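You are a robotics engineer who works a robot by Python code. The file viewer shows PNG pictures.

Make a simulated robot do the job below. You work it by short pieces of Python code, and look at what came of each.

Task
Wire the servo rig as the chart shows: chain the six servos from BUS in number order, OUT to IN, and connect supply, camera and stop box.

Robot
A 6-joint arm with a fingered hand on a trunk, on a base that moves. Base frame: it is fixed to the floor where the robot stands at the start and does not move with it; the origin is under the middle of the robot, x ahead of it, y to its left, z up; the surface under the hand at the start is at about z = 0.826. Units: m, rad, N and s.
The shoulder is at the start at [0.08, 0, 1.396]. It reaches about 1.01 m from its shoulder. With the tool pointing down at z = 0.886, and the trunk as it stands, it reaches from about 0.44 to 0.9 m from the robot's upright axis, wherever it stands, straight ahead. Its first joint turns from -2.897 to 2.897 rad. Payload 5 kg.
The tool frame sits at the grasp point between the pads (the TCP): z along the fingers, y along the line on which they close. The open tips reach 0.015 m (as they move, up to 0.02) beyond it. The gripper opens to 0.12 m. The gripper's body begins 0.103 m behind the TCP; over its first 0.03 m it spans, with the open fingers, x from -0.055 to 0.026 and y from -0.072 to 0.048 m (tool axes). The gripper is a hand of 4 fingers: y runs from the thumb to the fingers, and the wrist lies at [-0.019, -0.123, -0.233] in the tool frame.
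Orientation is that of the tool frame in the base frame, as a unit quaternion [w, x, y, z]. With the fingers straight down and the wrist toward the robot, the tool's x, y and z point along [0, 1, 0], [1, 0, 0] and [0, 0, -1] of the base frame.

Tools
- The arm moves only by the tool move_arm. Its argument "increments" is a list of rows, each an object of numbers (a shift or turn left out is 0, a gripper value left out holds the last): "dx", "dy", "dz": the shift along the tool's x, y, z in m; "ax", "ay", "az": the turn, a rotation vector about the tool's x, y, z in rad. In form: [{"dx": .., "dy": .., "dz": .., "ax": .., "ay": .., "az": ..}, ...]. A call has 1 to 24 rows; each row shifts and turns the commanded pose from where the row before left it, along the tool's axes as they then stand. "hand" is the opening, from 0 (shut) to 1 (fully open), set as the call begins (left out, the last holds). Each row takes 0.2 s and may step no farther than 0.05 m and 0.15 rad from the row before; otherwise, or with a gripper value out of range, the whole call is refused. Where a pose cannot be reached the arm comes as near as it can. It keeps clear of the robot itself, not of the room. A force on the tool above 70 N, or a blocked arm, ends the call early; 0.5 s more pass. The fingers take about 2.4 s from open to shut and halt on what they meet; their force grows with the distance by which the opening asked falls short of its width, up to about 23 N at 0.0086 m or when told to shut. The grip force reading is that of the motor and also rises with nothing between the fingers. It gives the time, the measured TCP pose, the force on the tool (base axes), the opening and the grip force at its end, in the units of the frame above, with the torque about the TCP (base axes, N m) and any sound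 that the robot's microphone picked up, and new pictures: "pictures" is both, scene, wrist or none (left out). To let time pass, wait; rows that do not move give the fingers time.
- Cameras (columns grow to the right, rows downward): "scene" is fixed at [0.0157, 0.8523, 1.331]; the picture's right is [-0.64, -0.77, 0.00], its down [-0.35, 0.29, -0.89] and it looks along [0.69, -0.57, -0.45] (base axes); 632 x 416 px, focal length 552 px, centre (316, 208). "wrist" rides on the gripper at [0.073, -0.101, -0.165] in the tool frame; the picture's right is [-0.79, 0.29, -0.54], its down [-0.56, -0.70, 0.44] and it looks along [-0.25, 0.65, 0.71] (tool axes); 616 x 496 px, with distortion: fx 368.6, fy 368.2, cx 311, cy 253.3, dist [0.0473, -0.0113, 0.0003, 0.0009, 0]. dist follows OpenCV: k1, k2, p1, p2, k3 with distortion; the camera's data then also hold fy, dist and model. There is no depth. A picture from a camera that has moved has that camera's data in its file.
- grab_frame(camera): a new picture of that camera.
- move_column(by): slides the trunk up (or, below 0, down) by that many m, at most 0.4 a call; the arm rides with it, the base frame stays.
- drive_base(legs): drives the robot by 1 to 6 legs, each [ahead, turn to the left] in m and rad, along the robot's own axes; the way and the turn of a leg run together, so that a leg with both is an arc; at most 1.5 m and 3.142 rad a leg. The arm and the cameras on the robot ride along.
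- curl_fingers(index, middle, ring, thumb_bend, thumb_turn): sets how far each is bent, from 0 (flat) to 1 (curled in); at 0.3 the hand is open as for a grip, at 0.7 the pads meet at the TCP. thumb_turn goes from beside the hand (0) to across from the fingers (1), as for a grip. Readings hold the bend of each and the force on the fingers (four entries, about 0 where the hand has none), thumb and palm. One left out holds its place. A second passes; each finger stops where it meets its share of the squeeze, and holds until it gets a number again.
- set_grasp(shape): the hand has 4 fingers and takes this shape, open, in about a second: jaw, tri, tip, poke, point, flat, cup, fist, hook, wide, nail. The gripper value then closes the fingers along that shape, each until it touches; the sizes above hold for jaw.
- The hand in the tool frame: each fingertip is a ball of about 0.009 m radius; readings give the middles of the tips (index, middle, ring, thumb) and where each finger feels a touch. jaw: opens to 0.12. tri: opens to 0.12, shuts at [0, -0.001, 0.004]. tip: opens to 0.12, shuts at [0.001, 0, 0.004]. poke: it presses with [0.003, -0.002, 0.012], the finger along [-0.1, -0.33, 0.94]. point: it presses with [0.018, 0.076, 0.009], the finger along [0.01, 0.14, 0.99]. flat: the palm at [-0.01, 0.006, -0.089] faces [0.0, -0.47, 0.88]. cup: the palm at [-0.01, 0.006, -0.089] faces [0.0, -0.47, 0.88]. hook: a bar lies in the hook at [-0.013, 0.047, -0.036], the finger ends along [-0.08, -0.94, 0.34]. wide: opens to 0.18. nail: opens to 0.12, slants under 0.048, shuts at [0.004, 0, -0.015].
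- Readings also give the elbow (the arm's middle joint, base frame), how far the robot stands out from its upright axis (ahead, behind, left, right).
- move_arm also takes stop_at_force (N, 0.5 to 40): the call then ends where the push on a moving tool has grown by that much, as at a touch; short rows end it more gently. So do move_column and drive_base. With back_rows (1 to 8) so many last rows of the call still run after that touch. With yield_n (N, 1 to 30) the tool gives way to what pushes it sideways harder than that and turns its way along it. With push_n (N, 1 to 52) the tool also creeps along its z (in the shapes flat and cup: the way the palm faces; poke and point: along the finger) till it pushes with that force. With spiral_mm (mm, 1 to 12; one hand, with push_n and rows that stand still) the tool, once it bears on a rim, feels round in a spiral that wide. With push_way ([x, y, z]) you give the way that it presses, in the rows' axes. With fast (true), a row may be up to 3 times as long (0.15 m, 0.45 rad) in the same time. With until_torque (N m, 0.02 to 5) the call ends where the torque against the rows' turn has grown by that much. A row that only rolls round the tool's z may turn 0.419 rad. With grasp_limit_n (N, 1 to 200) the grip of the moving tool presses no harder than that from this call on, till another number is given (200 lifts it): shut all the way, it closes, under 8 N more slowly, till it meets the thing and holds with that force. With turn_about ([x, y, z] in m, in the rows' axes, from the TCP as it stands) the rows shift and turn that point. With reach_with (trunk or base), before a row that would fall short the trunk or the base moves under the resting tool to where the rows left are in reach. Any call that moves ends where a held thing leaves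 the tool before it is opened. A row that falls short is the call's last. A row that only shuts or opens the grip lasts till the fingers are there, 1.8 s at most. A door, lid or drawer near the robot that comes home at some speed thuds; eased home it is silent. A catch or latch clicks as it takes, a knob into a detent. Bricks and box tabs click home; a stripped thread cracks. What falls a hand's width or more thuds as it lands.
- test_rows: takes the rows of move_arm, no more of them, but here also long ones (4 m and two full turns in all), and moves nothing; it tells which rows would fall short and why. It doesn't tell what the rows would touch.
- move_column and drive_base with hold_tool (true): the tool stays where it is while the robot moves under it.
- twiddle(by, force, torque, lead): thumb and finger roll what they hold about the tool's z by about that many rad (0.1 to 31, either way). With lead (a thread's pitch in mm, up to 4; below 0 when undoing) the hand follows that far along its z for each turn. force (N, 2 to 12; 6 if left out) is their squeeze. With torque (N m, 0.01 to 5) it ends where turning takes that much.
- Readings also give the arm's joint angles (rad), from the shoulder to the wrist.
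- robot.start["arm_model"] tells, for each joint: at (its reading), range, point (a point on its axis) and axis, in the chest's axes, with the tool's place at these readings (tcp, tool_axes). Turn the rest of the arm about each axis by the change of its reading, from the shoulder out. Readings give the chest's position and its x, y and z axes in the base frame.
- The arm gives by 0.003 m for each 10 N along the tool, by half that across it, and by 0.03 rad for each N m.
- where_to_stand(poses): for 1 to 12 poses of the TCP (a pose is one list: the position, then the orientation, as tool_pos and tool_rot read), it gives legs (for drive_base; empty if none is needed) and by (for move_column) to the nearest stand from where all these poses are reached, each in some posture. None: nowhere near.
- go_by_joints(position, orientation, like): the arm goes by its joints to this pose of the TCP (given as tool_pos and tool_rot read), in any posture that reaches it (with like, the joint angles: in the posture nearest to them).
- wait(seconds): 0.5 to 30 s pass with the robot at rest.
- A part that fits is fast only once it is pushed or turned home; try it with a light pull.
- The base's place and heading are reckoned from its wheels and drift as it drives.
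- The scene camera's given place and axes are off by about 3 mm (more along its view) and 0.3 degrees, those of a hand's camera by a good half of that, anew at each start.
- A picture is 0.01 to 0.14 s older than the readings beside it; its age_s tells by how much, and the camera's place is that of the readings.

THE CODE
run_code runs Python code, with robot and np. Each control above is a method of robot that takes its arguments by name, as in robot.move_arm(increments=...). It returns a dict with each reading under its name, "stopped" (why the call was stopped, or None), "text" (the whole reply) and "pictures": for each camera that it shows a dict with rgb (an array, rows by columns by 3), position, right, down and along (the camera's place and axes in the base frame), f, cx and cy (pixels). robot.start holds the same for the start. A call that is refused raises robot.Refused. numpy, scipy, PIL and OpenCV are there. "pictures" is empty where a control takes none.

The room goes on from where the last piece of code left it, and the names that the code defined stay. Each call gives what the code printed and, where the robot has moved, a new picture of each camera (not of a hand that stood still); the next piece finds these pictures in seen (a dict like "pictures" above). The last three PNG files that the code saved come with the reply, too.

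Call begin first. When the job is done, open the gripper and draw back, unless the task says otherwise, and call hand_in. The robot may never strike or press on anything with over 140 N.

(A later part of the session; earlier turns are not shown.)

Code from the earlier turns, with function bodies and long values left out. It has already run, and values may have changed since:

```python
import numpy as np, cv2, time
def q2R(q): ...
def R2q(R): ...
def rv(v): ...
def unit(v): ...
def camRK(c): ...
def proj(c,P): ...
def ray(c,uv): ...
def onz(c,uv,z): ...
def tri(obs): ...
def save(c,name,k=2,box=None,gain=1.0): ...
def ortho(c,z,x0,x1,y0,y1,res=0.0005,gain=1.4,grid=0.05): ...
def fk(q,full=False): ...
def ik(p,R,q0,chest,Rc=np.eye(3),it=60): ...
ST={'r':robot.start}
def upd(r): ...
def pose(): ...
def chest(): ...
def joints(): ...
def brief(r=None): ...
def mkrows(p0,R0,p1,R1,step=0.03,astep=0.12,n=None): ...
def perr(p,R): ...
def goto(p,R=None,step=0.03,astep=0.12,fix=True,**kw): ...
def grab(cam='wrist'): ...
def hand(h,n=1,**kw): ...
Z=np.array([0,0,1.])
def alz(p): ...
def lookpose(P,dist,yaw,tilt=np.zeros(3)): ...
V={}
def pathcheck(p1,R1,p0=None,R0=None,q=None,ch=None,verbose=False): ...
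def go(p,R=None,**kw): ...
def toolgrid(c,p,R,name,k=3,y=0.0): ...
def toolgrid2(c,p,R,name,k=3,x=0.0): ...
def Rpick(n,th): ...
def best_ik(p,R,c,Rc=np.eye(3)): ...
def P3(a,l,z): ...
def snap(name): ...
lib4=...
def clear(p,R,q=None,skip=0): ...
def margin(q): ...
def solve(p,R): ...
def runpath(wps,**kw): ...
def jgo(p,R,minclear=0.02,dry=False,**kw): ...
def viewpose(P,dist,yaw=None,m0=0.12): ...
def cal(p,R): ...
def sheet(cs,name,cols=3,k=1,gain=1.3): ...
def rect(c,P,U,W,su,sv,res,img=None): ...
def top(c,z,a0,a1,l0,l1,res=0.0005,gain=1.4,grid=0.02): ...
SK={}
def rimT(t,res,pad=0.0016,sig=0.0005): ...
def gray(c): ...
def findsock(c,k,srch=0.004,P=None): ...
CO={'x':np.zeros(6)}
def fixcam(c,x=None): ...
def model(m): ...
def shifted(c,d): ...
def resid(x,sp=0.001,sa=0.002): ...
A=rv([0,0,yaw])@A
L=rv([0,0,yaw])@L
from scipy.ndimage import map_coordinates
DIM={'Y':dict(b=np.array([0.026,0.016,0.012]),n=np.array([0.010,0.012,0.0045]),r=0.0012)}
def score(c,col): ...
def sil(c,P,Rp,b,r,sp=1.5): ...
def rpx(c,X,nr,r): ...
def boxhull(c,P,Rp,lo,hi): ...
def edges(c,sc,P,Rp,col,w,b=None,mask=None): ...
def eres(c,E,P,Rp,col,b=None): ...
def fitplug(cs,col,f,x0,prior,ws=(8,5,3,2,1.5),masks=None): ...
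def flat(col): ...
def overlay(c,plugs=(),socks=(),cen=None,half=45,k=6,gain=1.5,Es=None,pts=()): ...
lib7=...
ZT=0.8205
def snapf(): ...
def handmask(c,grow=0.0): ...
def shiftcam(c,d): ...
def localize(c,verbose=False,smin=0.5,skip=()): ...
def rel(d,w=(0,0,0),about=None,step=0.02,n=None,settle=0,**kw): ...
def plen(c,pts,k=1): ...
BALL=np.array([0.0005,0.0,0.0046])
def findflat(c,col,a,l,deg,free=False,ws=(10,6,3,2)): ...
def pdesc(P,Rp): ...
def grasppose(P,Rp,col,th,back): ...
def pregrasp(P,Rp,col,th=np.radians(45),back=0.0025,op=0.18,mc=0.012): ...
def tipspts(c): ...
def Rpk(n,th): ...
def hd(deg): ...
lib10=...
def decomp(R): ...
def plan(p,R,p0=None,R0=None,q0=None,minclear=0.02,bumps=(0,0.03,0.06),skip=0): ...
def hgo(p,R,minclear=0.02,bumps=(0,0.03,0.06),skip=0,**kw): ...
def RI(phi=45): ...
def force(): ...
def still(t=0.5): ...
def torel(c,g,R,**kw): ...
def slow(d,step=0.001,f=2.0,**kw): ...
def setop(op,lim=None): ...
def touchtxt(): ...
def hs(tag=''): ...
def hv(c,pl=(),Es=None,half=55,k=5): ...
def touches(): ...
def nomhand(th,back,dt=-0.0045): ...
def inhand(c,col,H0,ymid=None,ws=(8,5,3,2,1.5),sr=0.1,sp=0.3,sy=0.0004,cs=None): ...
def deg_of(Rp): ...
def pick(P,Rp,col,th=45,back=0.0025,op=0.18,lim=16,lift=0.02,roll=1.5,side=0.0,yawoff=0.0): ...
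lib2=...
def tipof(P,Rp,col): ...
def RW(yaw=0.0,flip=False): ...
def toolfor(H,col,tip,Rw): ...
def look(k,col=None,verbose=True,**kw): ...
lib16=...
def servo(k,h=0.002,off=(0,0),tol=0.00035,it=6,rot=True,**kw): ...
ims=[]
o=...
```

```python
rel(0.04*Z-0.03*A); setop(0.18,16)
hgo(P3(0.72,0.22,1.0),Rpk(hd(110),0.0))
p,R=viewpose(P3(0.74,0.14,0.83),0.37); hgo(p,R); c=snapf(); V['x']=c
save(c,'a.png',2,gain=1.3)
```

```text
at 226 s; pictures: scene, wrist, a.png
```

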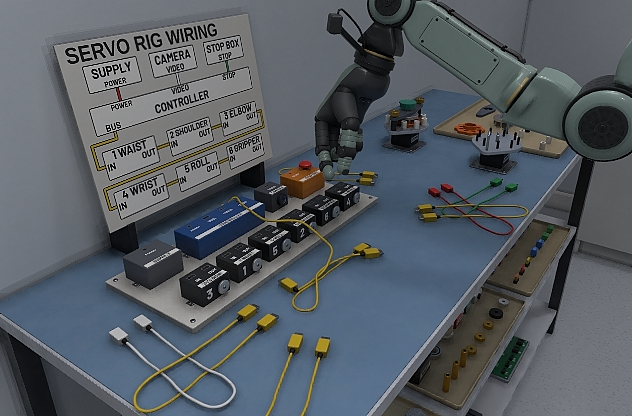

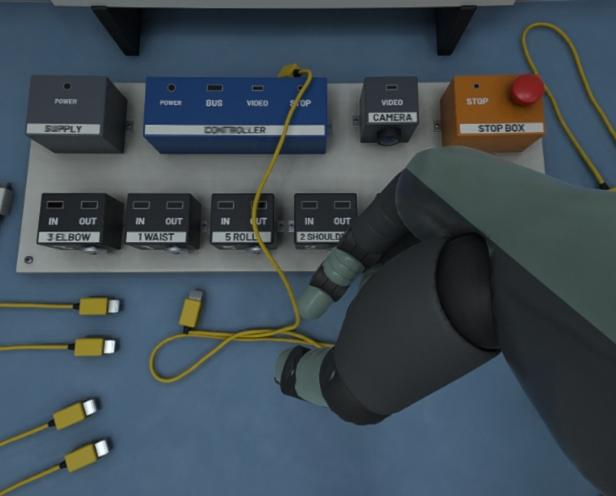

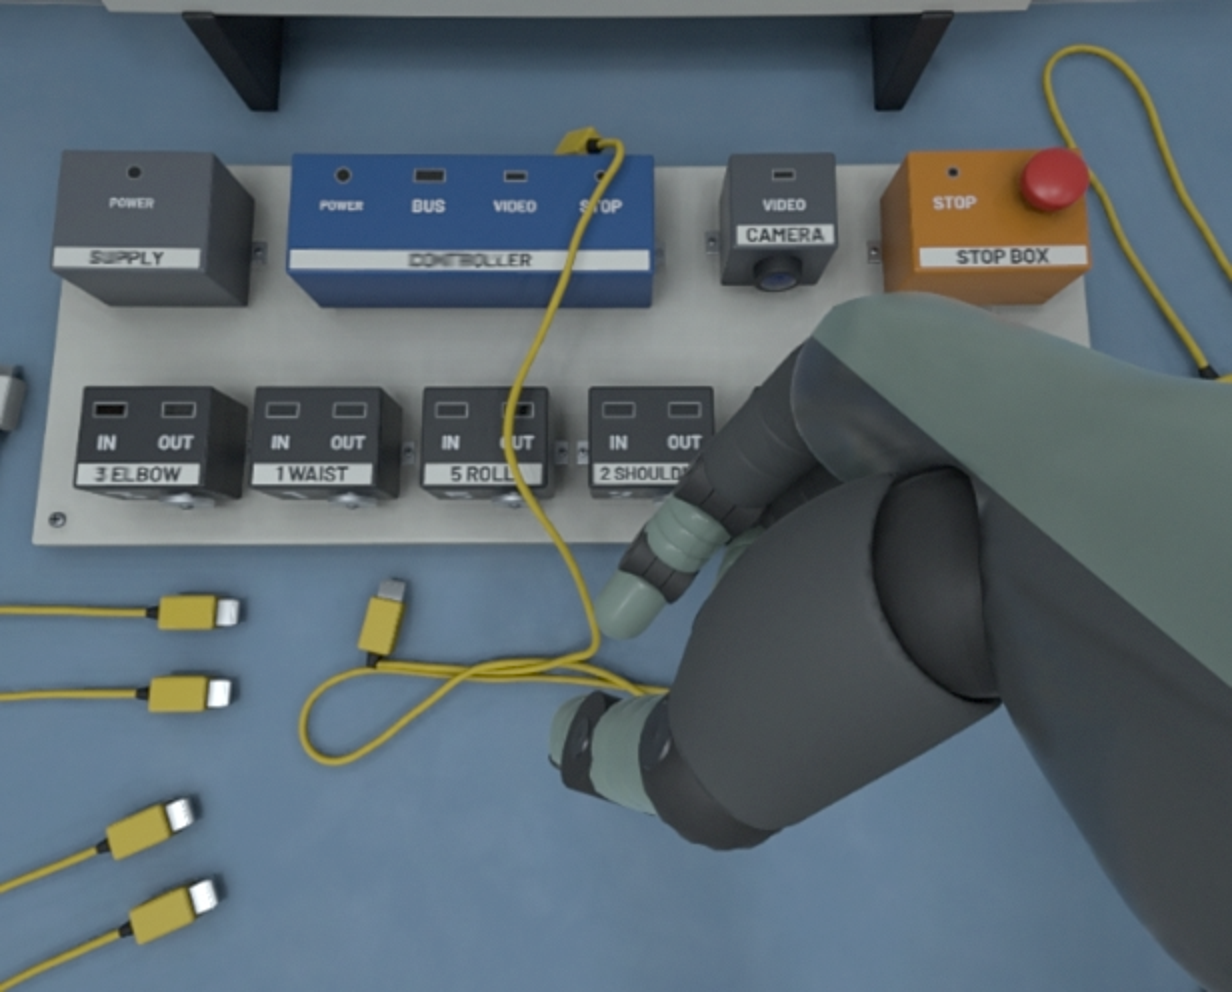

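```python
cA,_=localize(V['x'],True)
p,R=viewpose(P3(0.60,0.11,0.825),0.26); hgo(p,R); c=snapf(); V['mid']=c
top(c,ZT+0.003,0.56,0.75,0.03,0.33,res=0.00022).save('a.png')
```

```text
loc [ 0.3704  0.1385 -0.2417] sd [0.17 0.17 0.27] {'3IN': 0.15, '3OUT': 0.01, '1IN': 0.11, '1OUT': 0.01, '5IN': 0.14, '2IN': 0.01, '2OUT': 0.01, 'VIDEO': 0.16, 'CAM': 0.13}
at 228 s; pictures: scene, wrist, a.png
```

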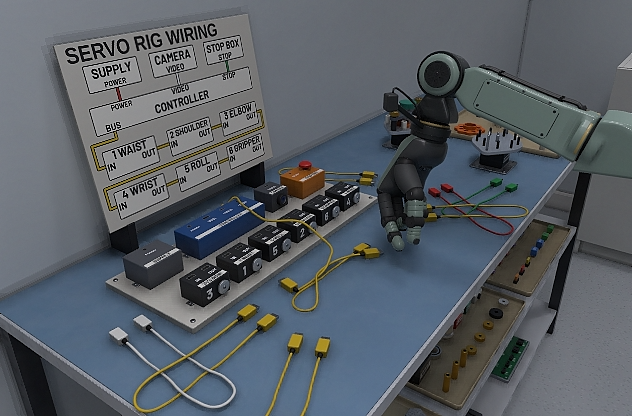

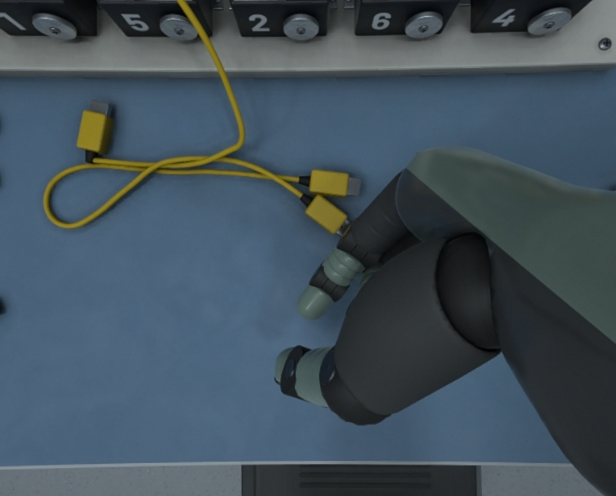

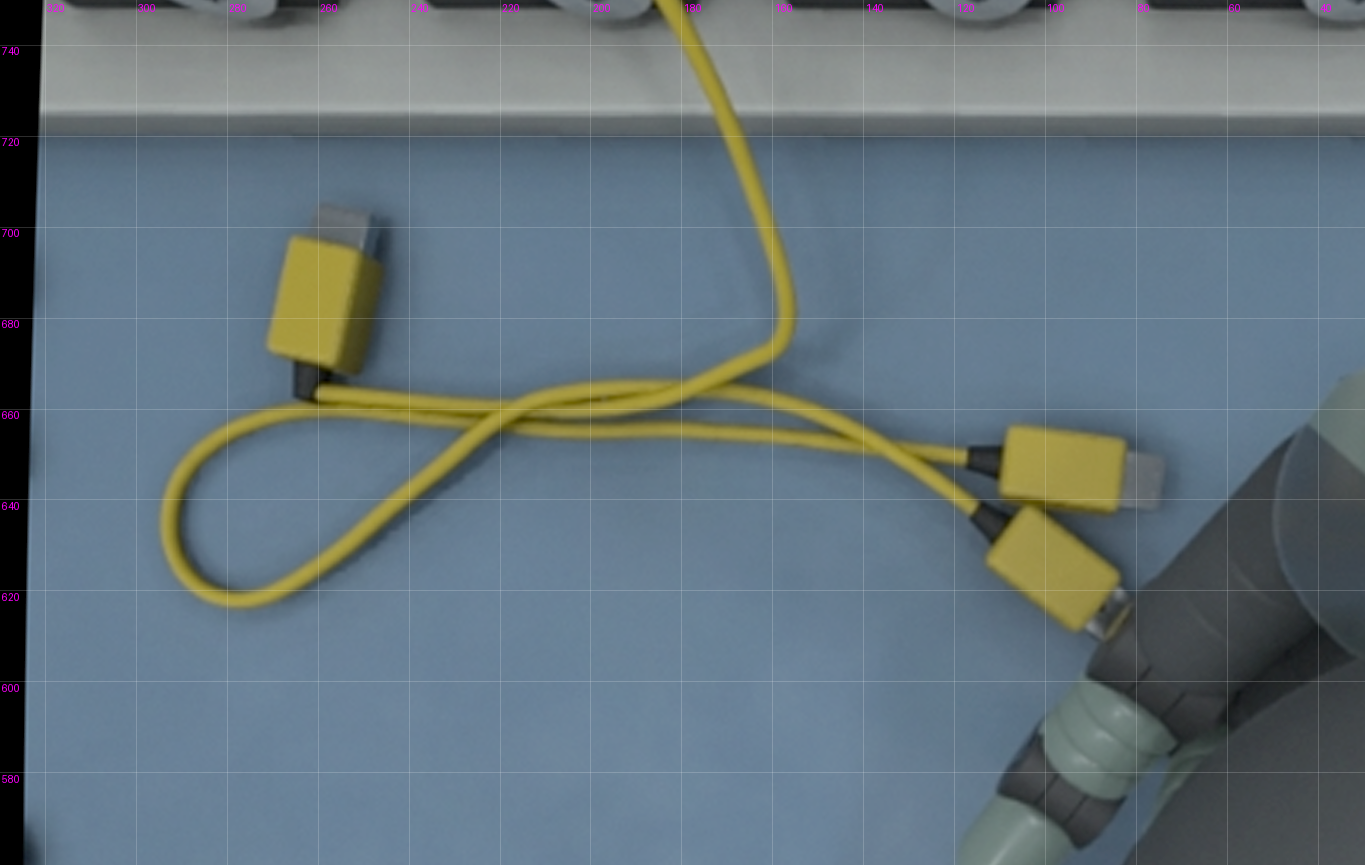

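```python
lib17=r'''
def alongray(c1,uv,c2,col,z0,z1):
    zs=np.arange(z0,z1,0.0002); X=np.array([onz(c1,uv,z) for z in zs]); u=proj(c2,X)
    s=map_coordinates(score(c2,col),[u[:,1],u[:,0]],order=1,mode='nearest'); w=np.maximum(0,s-(s.max()+np.median(s))/2)
    i=int(s.argmax()); w[np.abs(zs-zs[i])>0.008]=0
    return (X*w[:,None]).sum(0)/w.sum(),float(s.max())
def centre_on(c,uv,col,d=(1,0),w=6):
    ts=np.arange(-w,w+.01,0.1); G=np.array(uv,float)+ts[:,None]*np.array(d,float)
    s=map_coordinates(score(c,col),[G[:,1],G[:,0]],order=1); ww=np.maximum(0,s-(s.max()+s.min())/2); return (G*ww[:,None]).sum(0)/ww.sum()
'''
open('lib17.py','w').write(lib17); exec(lib17)
u=centre_on(cA,(270,167),'Y'); u2=centre_on(cA,(276,152),'Y'); u3=centre_on(cA,(263,183),'Y')
print(u,[alz(onz(cA,q,0.870)) for q in (u,u2,u3)])
Pc=onz(cA,u,0.870); R=Rpk(hd(157),0)
hgo(Pc+0.07*Z,R); goto(Pc+0.03*Z-0.025*R[:,0],R); still()
c,_=localize(snapf(),True)
Q=[alongray(cA,q,c,'Y',0.85,0.89) for q in (u,u2,u3)]; print([(alz(q[0]),q[1]) for q in Q])
overlay(c,cen=(260,320),half=110,k=4,pts=[q[0] for q in Q]).save('a.png')
```

```text
[270.029 167.   ] [array([0.8128, 0.1776, 0.87  ]), array([0.8273, 0.1719, 0.87  ]), array([0.7976, 0.1845, 0.87  ])]
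loc [ 0.4164 -0.0892 -0.7509] sd [0.06 0.07 0.19] {'3IN': 0.05, '3OUT': 0.04, '1IN': 0.11, '1OUT': 0.02, '5IN': 0.01, '5OUT': 0.15, '2IN': 0.03, '2OUT': 0.04}
[(array([0.8109, 0.177 , 0.8748]), 94.65283203125), (array([0.8255, 0.1716, 0.8739]), 89.5069580078125), (array([0.795 , 0.1835, 0.8773]), 95.6067123413086)]
at 233 s; pictures: scene, wrist, a.png
```

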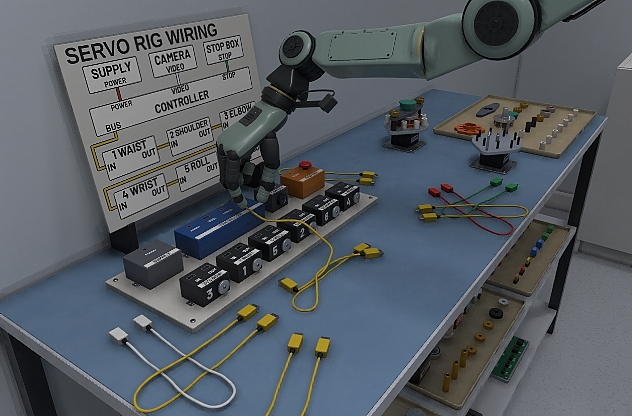

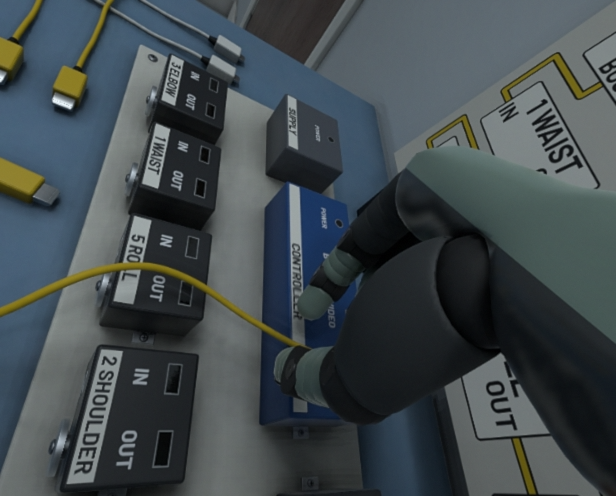

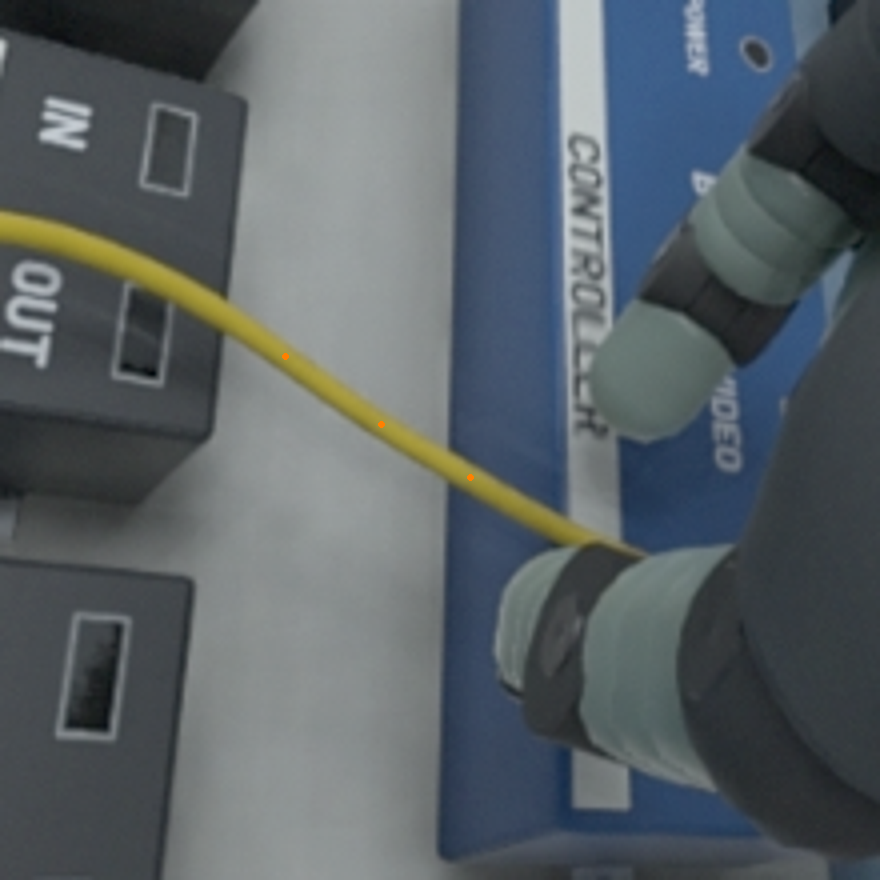

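```python
Pc=0.72*Q[0][0]+0.28*Q[1][0]-0.0008*Z
g=Pc-R@BALL
torel(c,g+0.015*Z,R,settle=1); c,_=localize(snapf()); torel(c,g,R,settle=1,stop_at_force=4); c,_=localize(snapf()); print(alz(g-c['tool'][0])*1000)
setop(0,12); hs(); hs(); c1=snapf()
r=rel(0.04*Z+0.01*A,step=0.008); hs(); c2=snapf()
sheet([hv(c1),hv(c2)],'a.png',cols=2)
```

```text
[-0.3971  0.1807 -1.0576]
 z 0.8819 F [0.1 0.1 0.6] ff [0.1, 0.0, 0.0, 0.0] w 0.0 tips [0.0063, 0.0061, 0.0065] [0.0015, -0.01, 0.0038] []
 z 0.8818 F [-0.  -0.3  0.2] ff [0.0, 0.0, 0.1, 0.1] w 0.0 tips [0.0034, 0.0068, 0.0065] [-0.0001, -0.0098, 0.0045] []
 z 0.9194 F [-0.3  0.3 -0.2] ff [0.0, 0.1, 0.1, 0.0] w 0.0 tips [0.0034, 0.0068, 0.0065] [-0.0001, -0.0098, 0.0045] []
at 240 s; pictures: scene, wrist, a.png
```

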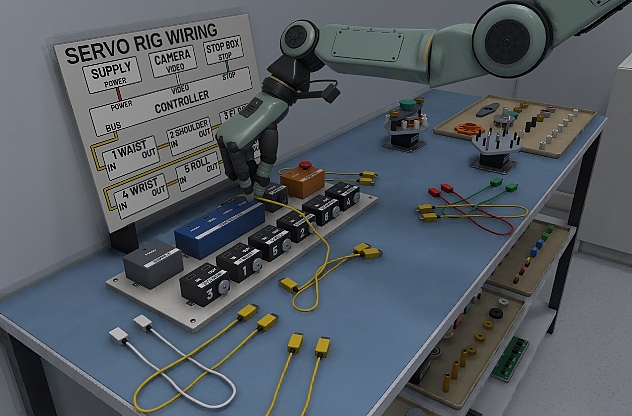

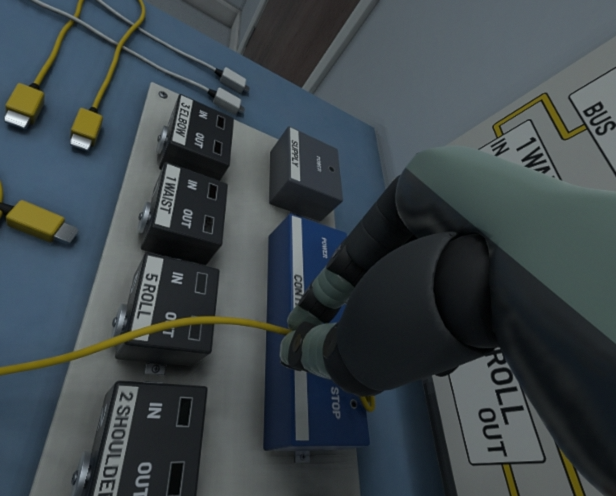

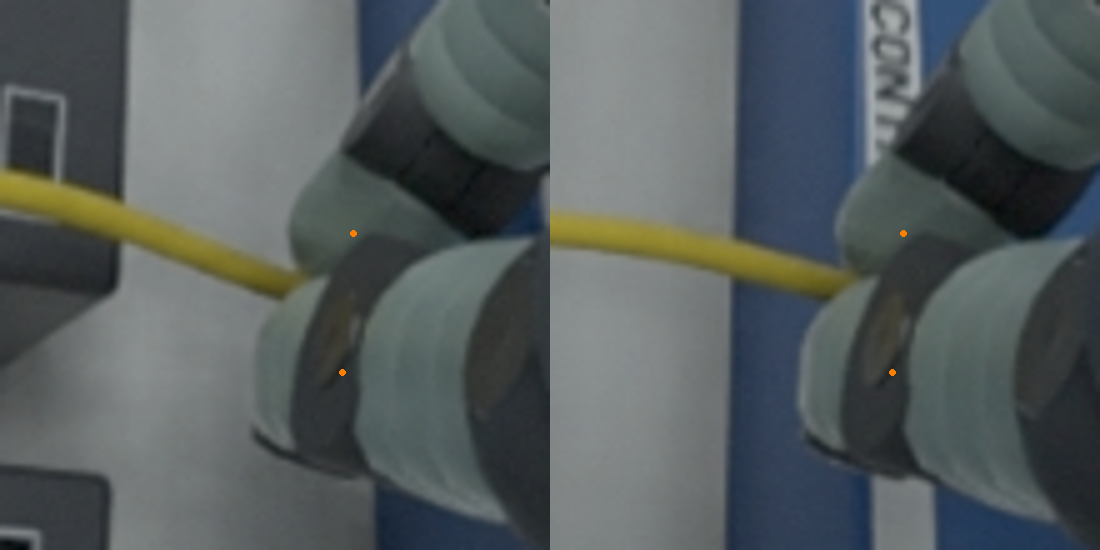

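```python
p,R=pose(); hgo(P3(0.86,0.16,0.98),R,step=0.012); hs(); s1=grab('scene')
hgo(P3(0.82,0.16,1.05),R,step=0.012); hs(); s2=grab('scene')
sheet([save(s,'t.png',3,(150,60,420,330)) for s in (s1,s2)],'a.png',cols=2)
```

```text
z 0.9804 F [ 0.   0.3 -0.5] ff [0.0, 0.0, 0.0, 0.0] w 0.0 tips [0.0034, 0.0068, 0.0065] [-0.0001, -0.0098, 0.0045] []
 z 1.0493 F [-0.1  0.2 -0.4] ff [0.1, 0.1, 0.0, 0.0] w 0.0 tips [0.0034, 0.0068, 0.0065] [-0.0001, -0.0098, 0.0045] []
at 246 s; pictures: scene, wrist, a.png
```

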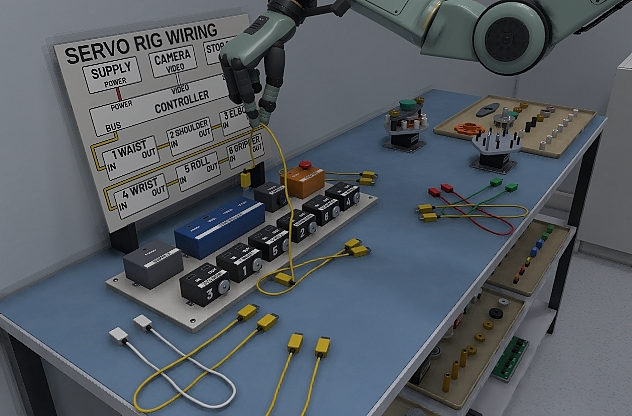

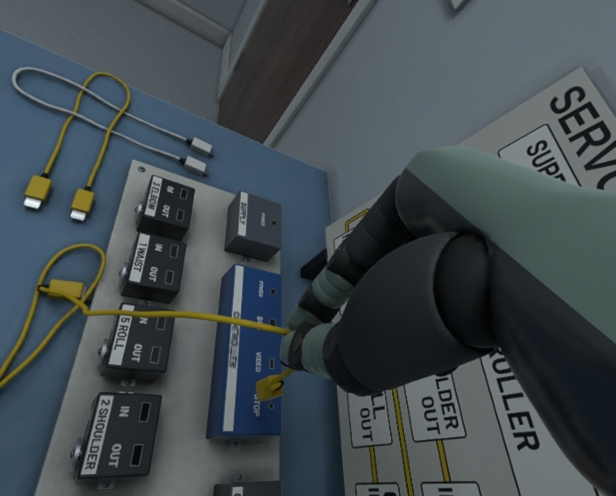

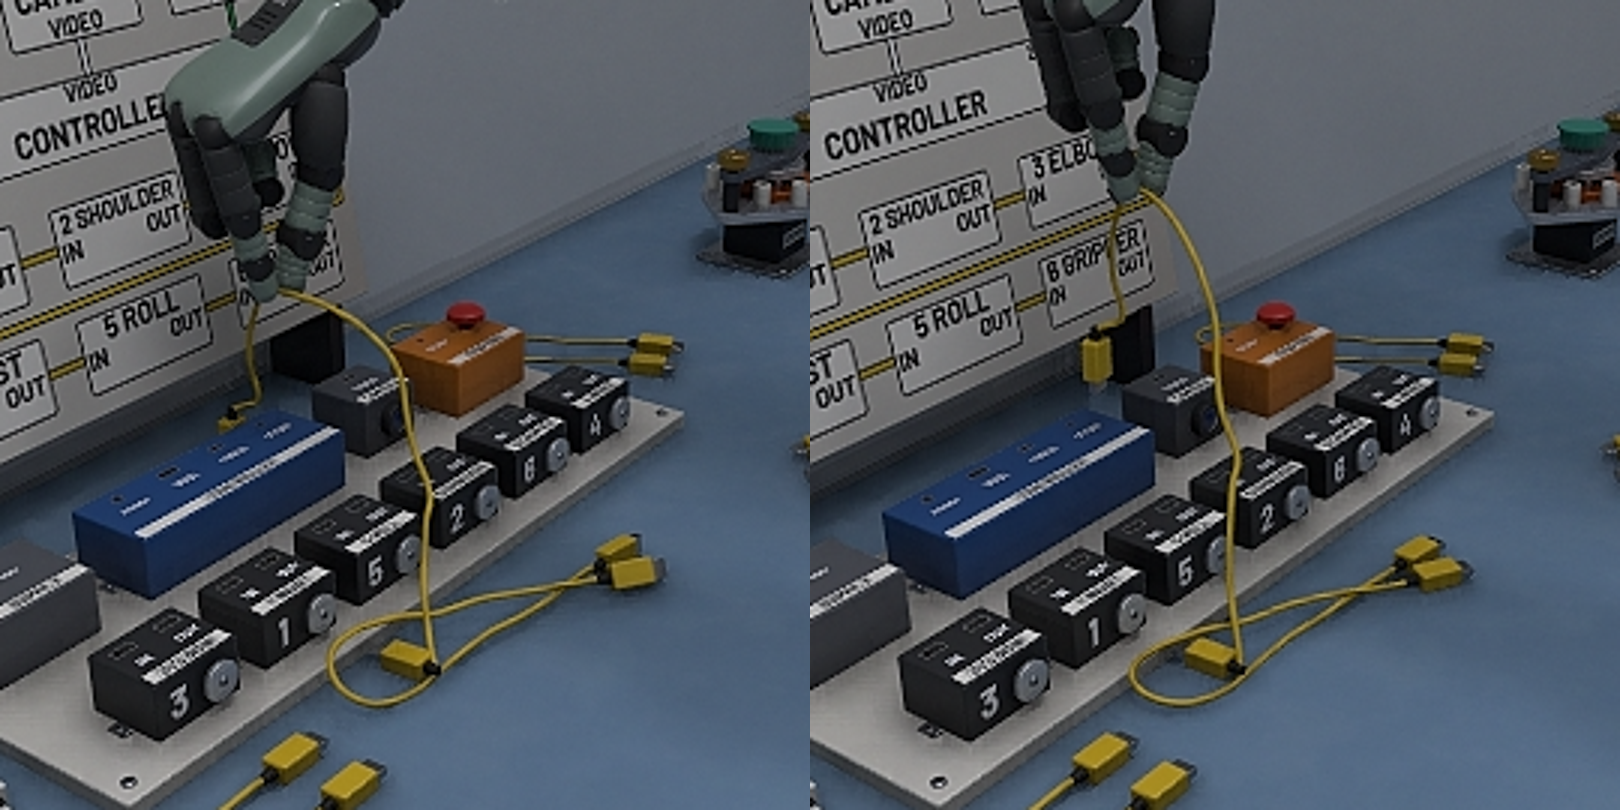

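```python
R=Rpk(hd(160),-0.5)
hgo(P3(0.70,0.22,1.09),R,step=0.012); still(); s1=grab('scene')
hgo(P3(0.68,0.24,1.19),R,step=0.010); still(); s2=grab('scene')
sheet([save(s,'t.png',3,(150,60,420,330)) for s in (s1,s2)],'a.png',cols=2)
```

```text
at 254 s; pictures: scene, wrist, a.png
```

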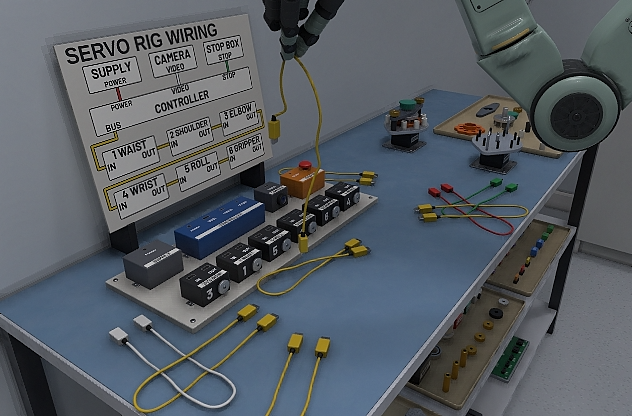

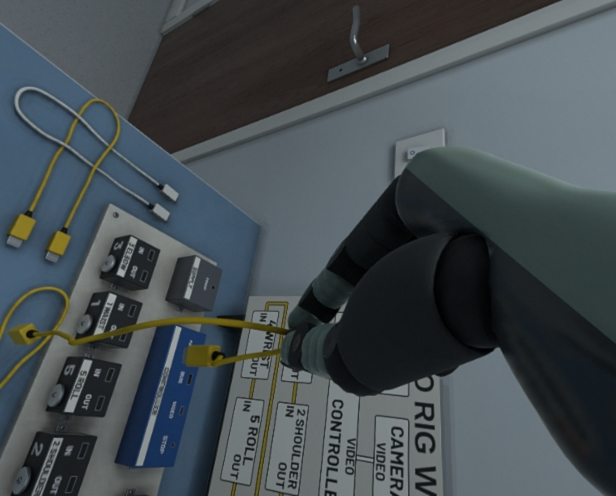

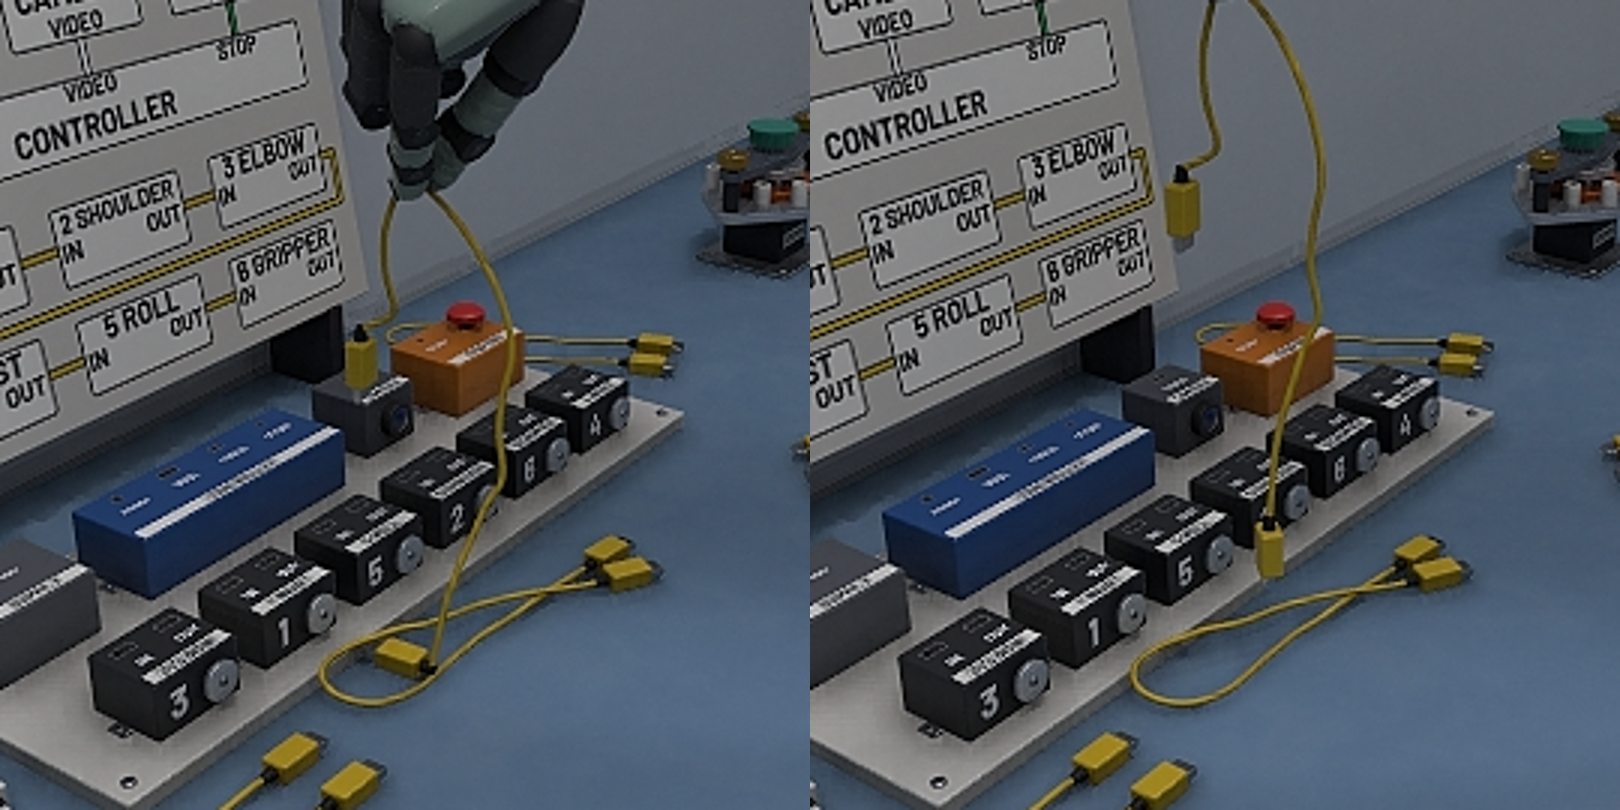

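```python
R=Rpk(hd(150),-0.3)
hgo(P3(0.575,0.25,1.16),R,step=0.012); still(1.0)
hgo(P3(0.555,0.19,1.07),Rpk(hd(130),-0.2),step=0.010)
hgo(P3(0.535,0.11,0.96),Rpk(hd(110),0),step=0.010); still(); s1=grab('scene')
hgo(P3(0.505,0.02,0.86),Rpk(hd(100),0),step=0.010); rel(-0.015*Z); setop(0.18); still(); rel(0.05*Z)
p,R=viewpose(P3(0.55,0.08,0.825),0.30); hgo(p,R); c=snapf(); V['mid']=c
top(c,ZT+0.006,0.45,0.75,-0.02,0.33,res=0.00035).save('a.png')
```

```text
["out of reach, approached as far as the arm can: row 8 (row 8: the arm would meet the robot's body; short by 0.005 m and 0.0 rad)"]
hgo err [-0.0032 -0.0554 -0.0577] [-0.0028 -0.0006 -0.1061]
at 274 s; pictures: scene, wrist, a.png
```

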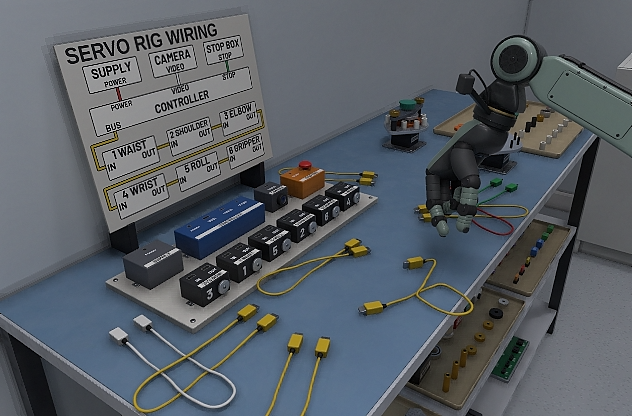

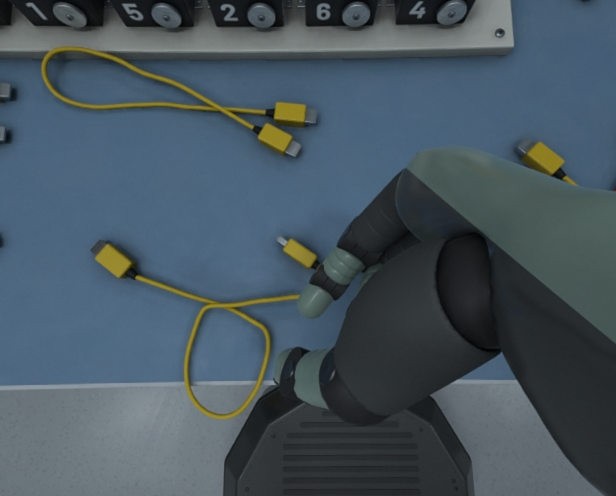

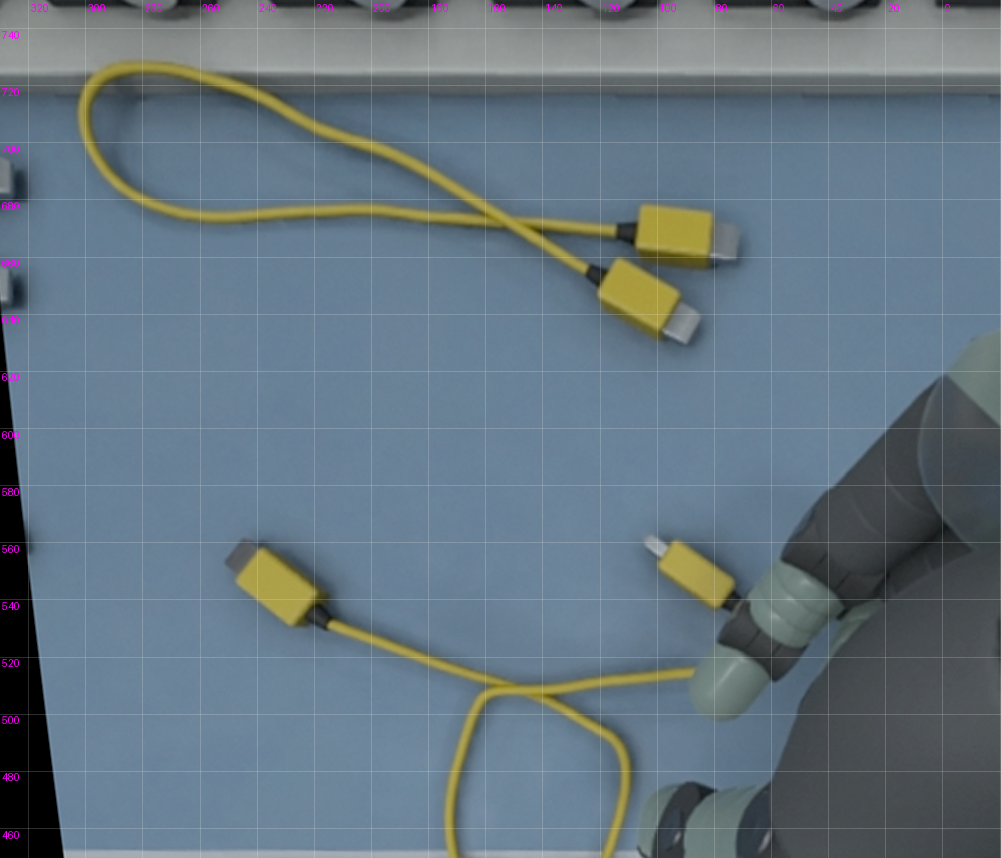

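```python
def trows(wps):
    pa,Ra=pose(); rows=[]; k=max(1,int(np.ceil(len(wps)/22))); sel=wps[k-1::k]
    if sel[-1] is not wps[-1]: sel.append(wps[-1])
    for pb,Rb in sel: rows+=mkrows(pa,Ra,pb,Rb,n=1); pa,Ra=pb,Rb
    return robot.test_rows(increments=rows)
g=P3(0.548,0.087,0.835); R=Rpk(hd(55),np.radians(45))
for gg in (g,g-0.045*hd(55)+0.075*Z):
    wps,mm,cl=plan(gg,R); print(mm,cl,solve(gg,R)); t=trows(wps); print({k:v for k,v in t.items() if k!='text'},t['text'][:600])
t=trows(plan(P3(0.7,0.1,0.95),R)[0]); print(t)
```

```text
0.46597997277820213 (0.002671572875253778, (0, 0)) (0.7114138845054407, array([-0.0562, -0.4405,  0.    ,  1.8092,  0.1834, -0.4062,  0.8105]))
{'stopped': None, 'would fall short': "row 3, 4, 5, 6 (row 3: the arm would meet the robot's body; short by 0.016 m and 0.122 rad; no clear posture reaches the last pose from here; it does with the base -0.1 m ahead and 0.0 to the left; it does with the tool turned by [0.122, 0.349, 0.367] rad about the base axes; with reach_with the robot looks for a place from which the rows are in reach)", 'fingertips at the last pose, as now bent (base frame)': [[0.528, 0.221, 0.834], [0.488, 0.181, 0.867], [0.475, 0.16, 0.86], [0.489, 0.232, 0.834]], 'pictures': {}} would fall short: row 3, 4, 5, 6 (row 3: the arm would meet the robot's body; short by 0.016 m and 0.122 rad; no clear posture reaches the last pose from here; it does with the base -0.1 m ahead and 0.0 to the left; it does with the tool turned by [0.122, 0.349, 0.367] rad about the base axes; with reach_with the robot looks for a place from which the rows are in reach)
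fingertips at the last pose, as now bent (base frame): [[0.528, 0.221, 0.834], [0.488, 0.181, 0.867], [0.475, 0.16, 0.86], [0.489, 0.232, 0.834]]
0.40631644409977996 (0.070707616781877, (0, 0)) (0.4786497125353488, array([ 0.1629, -0.54  ,  0.    ,  2.087 ,  0.4278, -0.6437,  0.5021]))
{'stopped': None, 'would fall short': "row 3, 4, 5, 6 (row 3: the arm would meet the robot's body; short by 0.006 m and 0.122 rad; no clear posture reaches the last pose from here; it does with the base -0.1 m ahead and 0.0 to the left; it does with the tool turned by [0.122, 0.349, 0.367] rad about the base axes; with reach_with the robot looks for a place from which the rows are in reach)", 'fingertips at the last pose, as now bent (base frame)': [[0.513, 0.179, 0.909], [0.472, 0.139, 0.943], [0.46, 0.119, 0.935], [0.473, 0.19, 0.909]], 'pictures': {}} would fall short: row 3, 4, 5, 6 (row 3: the arm would meet the robot's body; short by 0.006 m and 0.122 rad; no clear posture reaches the last pose from here; it does with the base -0.1 m ahead and 0.0 to the left; it does with the tool turned by [0.122, 0.349, 0.367] rad about the base axes; with reach_with the robot looks for a place from which the rows are in reach)
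fingertips at the last pose, as now bent (base frame): [[0.513, 0.179, 0.909], [0.472, 0.139, 0.943], [0.46, 0.119, 0.935], [0.473, 0.19, 0.909]]
{'stopped': None, 'text': 'every row is in reach\nfingertips at the last pose, as now bent (base frame): [[0.672, 0.272, 0.948], [0.632, 0.232, 0.982], [0.619, 0.212, 0.974], [0.633, 0.284, 0.948]]', 'every row is in reach': '', 'fingertips at the last pose, as now bent (base frame)': [[0.672, 0.272, 0.948], [0.632, 0.232, 0.982], [0.619, 0.212, 0.974], [0.633, 0.284, 0.948]], 'pictures': {}}
at 274 s; pictures: scene, wrist
```

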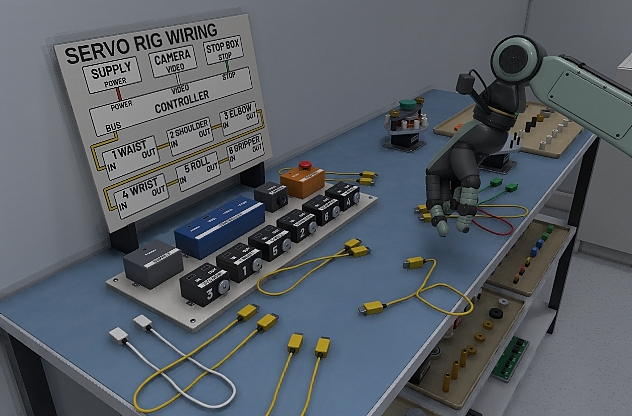

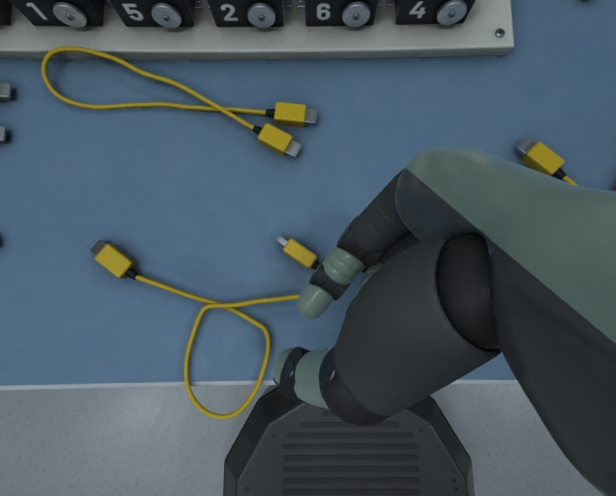

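```python
def reload_():
    keep=dict(ST=dict(ST),SK=dict(SK),DIM=dict(DIM),CO=dict(CO))
    for nme in ['lib2','lib3','lib4','lib5','lib6','lib7','lib8','lib9','lib10','lib11','lib12','lib13','lib14','lib15','lib16','lib17']:
        exec(globals()[nme],globals()); open(nme+'.py','w').write(globals()[nme])
    for k,v in keep.items(): globals()[k].clear(); globals()[k].update(v)
lib7=lib7.replace("    a=c['rgb'].astype(np.float32); R,G,B","    col=col[0]; a=c['rgb'].astype(np.float32); R,G,B").replace("if col!='W': ok=(ins>THR[col])&(ou<OTH[col])","if col[0]!='W': ok=(ins>THR[col[0]])&(ou<OTH[col[0]])").replace("ok=(ins>THR[col])&(g>15)","ok=(ins>THR['W'])&(g>15)")
lib4=lib4.replace("print([l for l in r['text'].split('\\n') if 'reach' in l]); return r","raise RuntimeError('path ended: %s %s'%(r['stopped'],[l for l in r['text'].split('\\n') if 'reach' in l]))")
lib10=lib10.replace("    r=runpath(wps,**kw); e,a=perr(p,R)","    t=trows(wps)\n    if 'would fall short' in t: raise RuntimeError(t['would fall short'][:330])\n    r=runpath(wps,**kw); e,a=perr(p,R)")
lib2=lib2.replace("    for l in r['text'].split('\\n'):\n        if 'sound'","    if r.get('stopped') and 'left the tool' in r['stopped'] and not ST.get('lossok'): raise RuntimeError('LOST the held thing')\n    for l in r['text'].split('\\n'):\n        if 'out of reach' in l: print(l[:200])\n        if 'sound'")
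reload_()
def mkside(col):
    D=DIM[col]; DIM[col+'s']=dict(b=D['b'][[0,2,1]],n=D['n'][[0,2,1]],r=D['r'])
mkside('Y')
def register(c):
    cc,li=localize(c,True)
    if li['n']>=4:
        d=li['d']; sh=-np.r_[d[:2],0]
        for k in SK: SK[k][1]=SK[k][1]+sh
    return li
def drive(d,**kw):
    r=upd(robot.drive_base(legs=[[d,0]],**kw)); print('base',r['robot x, y, heading']); return r
Ps,Rps,info=findflat(V['mid'],'Ys',0.548,0.087,55); print(pdesc(Ps,Rps),info['n'],info['med'],info['inl'])
drive(-0.13)
ims=pick(Ps,Rps,'Ys',op=0.16,lim=16,roll=0); sheet(ims,'a.png')
```

```text
A 0.5484 L 0.0863 z 0.8280 deg 54.5 46 0.31422655815166295 1.0
base [-0.0473, -0.0133, 0.258]
pre A 0.5464 L 0.0874 z 0.8277 deg 53.4 64 0.24 1.0
STOPPED: stopped in row 9: the force on the tool changed by as much as was asked; th
press z 0.8356 F [0.2 0.5 2.4] ff [0.0, 0.0, 0.1, 2.5] w 0.0192 tips [0.0009, 0.0182, 0.005] [0.0004, -0.0201, 0.0045] ['touch: [-, -, -, [-0.0075, -0.0224, 0.0131]]']
held z 0.8585 F [ 0.6 -0.1  0.2] ff [6.6, 0.0, 0.1, 6.6] w 0.0072 tips [0.0023, 0.0121, 0.0054] [-0.0001, -0.014, 0.0042] ['touch: [[0.0004, 0.005, 0.005], -, -, [0.0005, -0.0058, 0.0041]]']
in hand: centre [ 0.4 -0.6 10. ] pitch 48.5 w [-0.079 -0.996 -0.042] pinch at(n,w,t) [-3.4  0.1  3.9] n=27 med 0.10 inl 1.00
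at 291 s; pictures: scene, wrist, a.png
```

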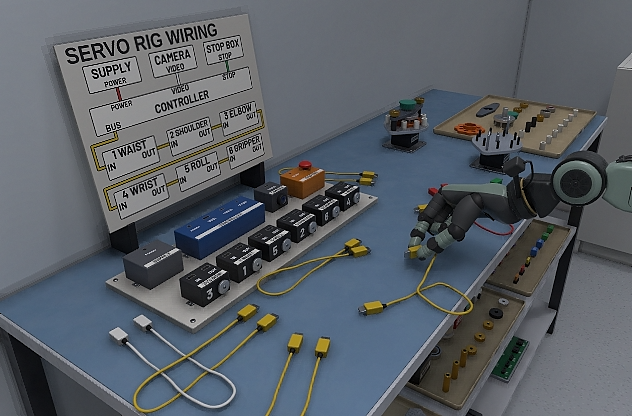

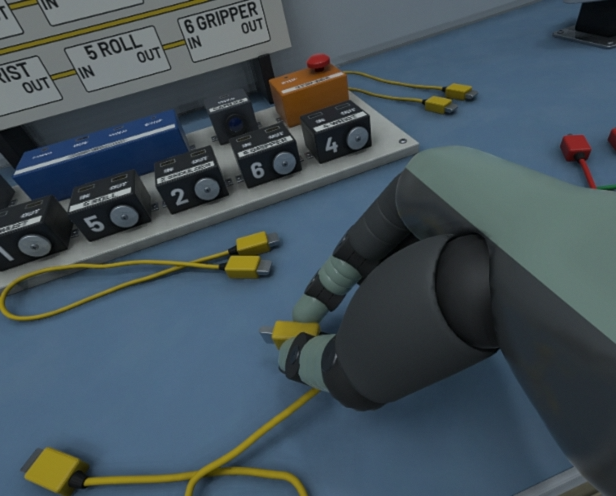

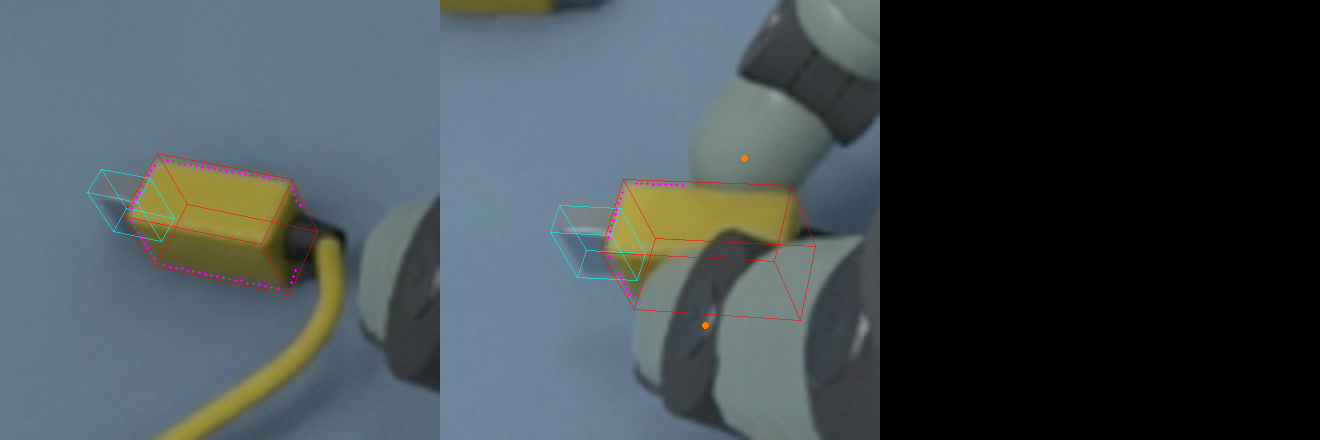

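```python
go(pose()[0]+0.08*Z,step=0.015); drive(0.13)
c=snapf(); H,info=inhand(c,'Ys',ST['H']); print(info['txt']); ST['H']=H
ST['Rw']=RW(np.radians(-90))
p,R=toolfor(H,'Ys',SK['BUS'][1]+0.012*Z,ST['Rw']); print(decomp(R),solve(p,R),clear(p,R))
hgo(P3(0.72,0.2,0.96),R,step=0.02,astep=0.1); hs()
hgo(p+0.03*Z,R,step=0.015); still(); register(snapf())
p,R=toolfor(H,'Ys',SK['BUS'][1]+0.012*Z,ST['Rw']); goto(p,R,step=0.01); hs()
o=look('BUS'); sheet([o['im'],save(o['c'],'t.png',1,gain=1.6)],'a.png',cols=2)
```

```text
base [0.075, 0.022, 0.253]
in hand: centre [ 0.6 -0.6  9.9] pitch 46.1 w [-0.113 -0.993 -0.035] pinch at(n,w,t) [-3.3  0.1  3.9] n=28 med 0.12 inl 1.00
(np.float64(86.71191089539104), np.float64(-0.769668606082917), array([-0.0748,  0.0027,  0.0723])) (np.float64(-0.060738426454605664), array([-0.5704,  0.8371,  0.    ,  0.4896, -1.023 , -1.1921,  0.7013])) (0.023681545297259084, (4, 1))
 z 0.9588 F [ 0.   0.3 -0.3] ff [7.0, 0.0, 0.0, 6.9] w 0.0076 tips [0.0023, 0.0116, 0.0048] [0.0001, -0.014, 0.0035] ['touch: [[0.0031, 0.0065, 0.0047], -, -, [0.0003, -0.0057, 0.0045]]']
Traceback (most recent call last):
  File "code49", line 7, in <module>
    hgo(p+0.03*Z,R,step=0.015); still(); register(snapf())
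    ~~~^^^^^^^^^^^^^^^^^^^^^^^
RuntimeError: no path (np.float64(-0.008261847290687421), (0.05940680209773285, (4, 1)), 0, 2, array([-0.5995,  1.0562,  0.    ,  0.0405, -1.1494, -1.1577,  0.9673]))
at 299 s; pictures: scene, wrist
```

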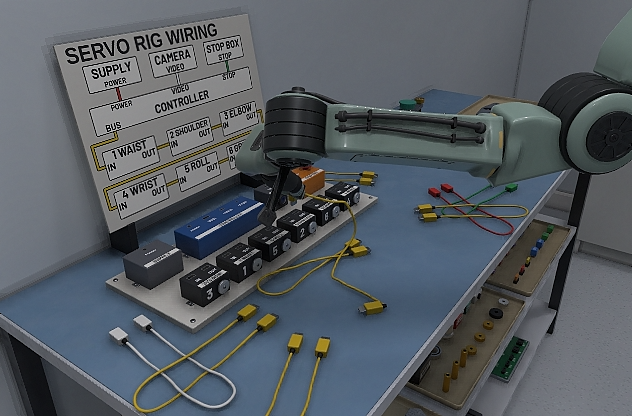

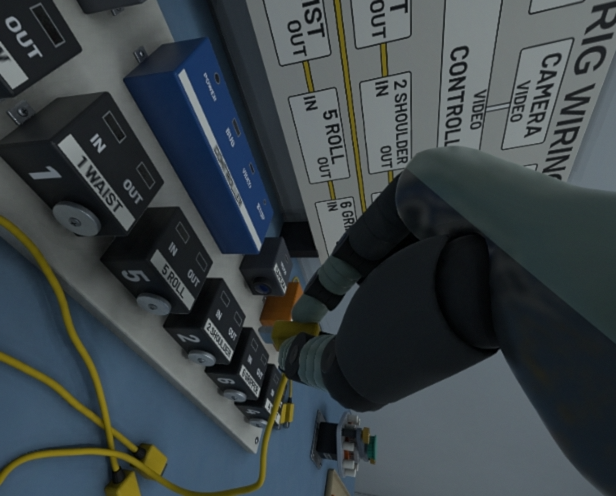

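```python
def column(z):
    d=z-chest()[0][2]; r=upd(robot.move_column(by=float(d),hold_tool=True)); print('chest z',r['chest position'][2],r['joint angles']); return r
column(1.36)
print(solve(p,R))
hgo(p+0.03*Z,R,step=0.015); still(); register(snapf())
p,R=toolfor(H,'Ys',SK['BUS'][1]+0.012*Z,ST['Rw']); goto(p,R,step=0.01); hs()
o=look('BUS'); sheet([o['im'],save(o['c'],'t.png',1,gain=1.6)],'a.png',cols=2)
```

```text
chest z 1.3602 [-0.684, 0.504, 0.0, 1.494, -1.031, -1.684, 0.209]
(np.float64(-0.01785151927314135), array([-0.5735,  1.    ,  0.    ,  0.4349, -1.0366, -1.2884,  0.6323]))
Traceback (most recent call last):
  File "code50", line 6, in <module>
    hgo(p+0.03*Z,R,step=0.015); still(); register(snapf())
    ~~~^^^^^^^^^^^^^^^^^^^^^^^
RuntimeError: no path (np.float64(-0.006289652697373745), (0.04007370346117242, (1, 5)), 0.03, 0.5, array([-0.5735,  1.186 ,  0.    ,  0.1078, -1.0884, -1.2261,  0.7678]))
at 301 s; pictures: scene, wrist
```

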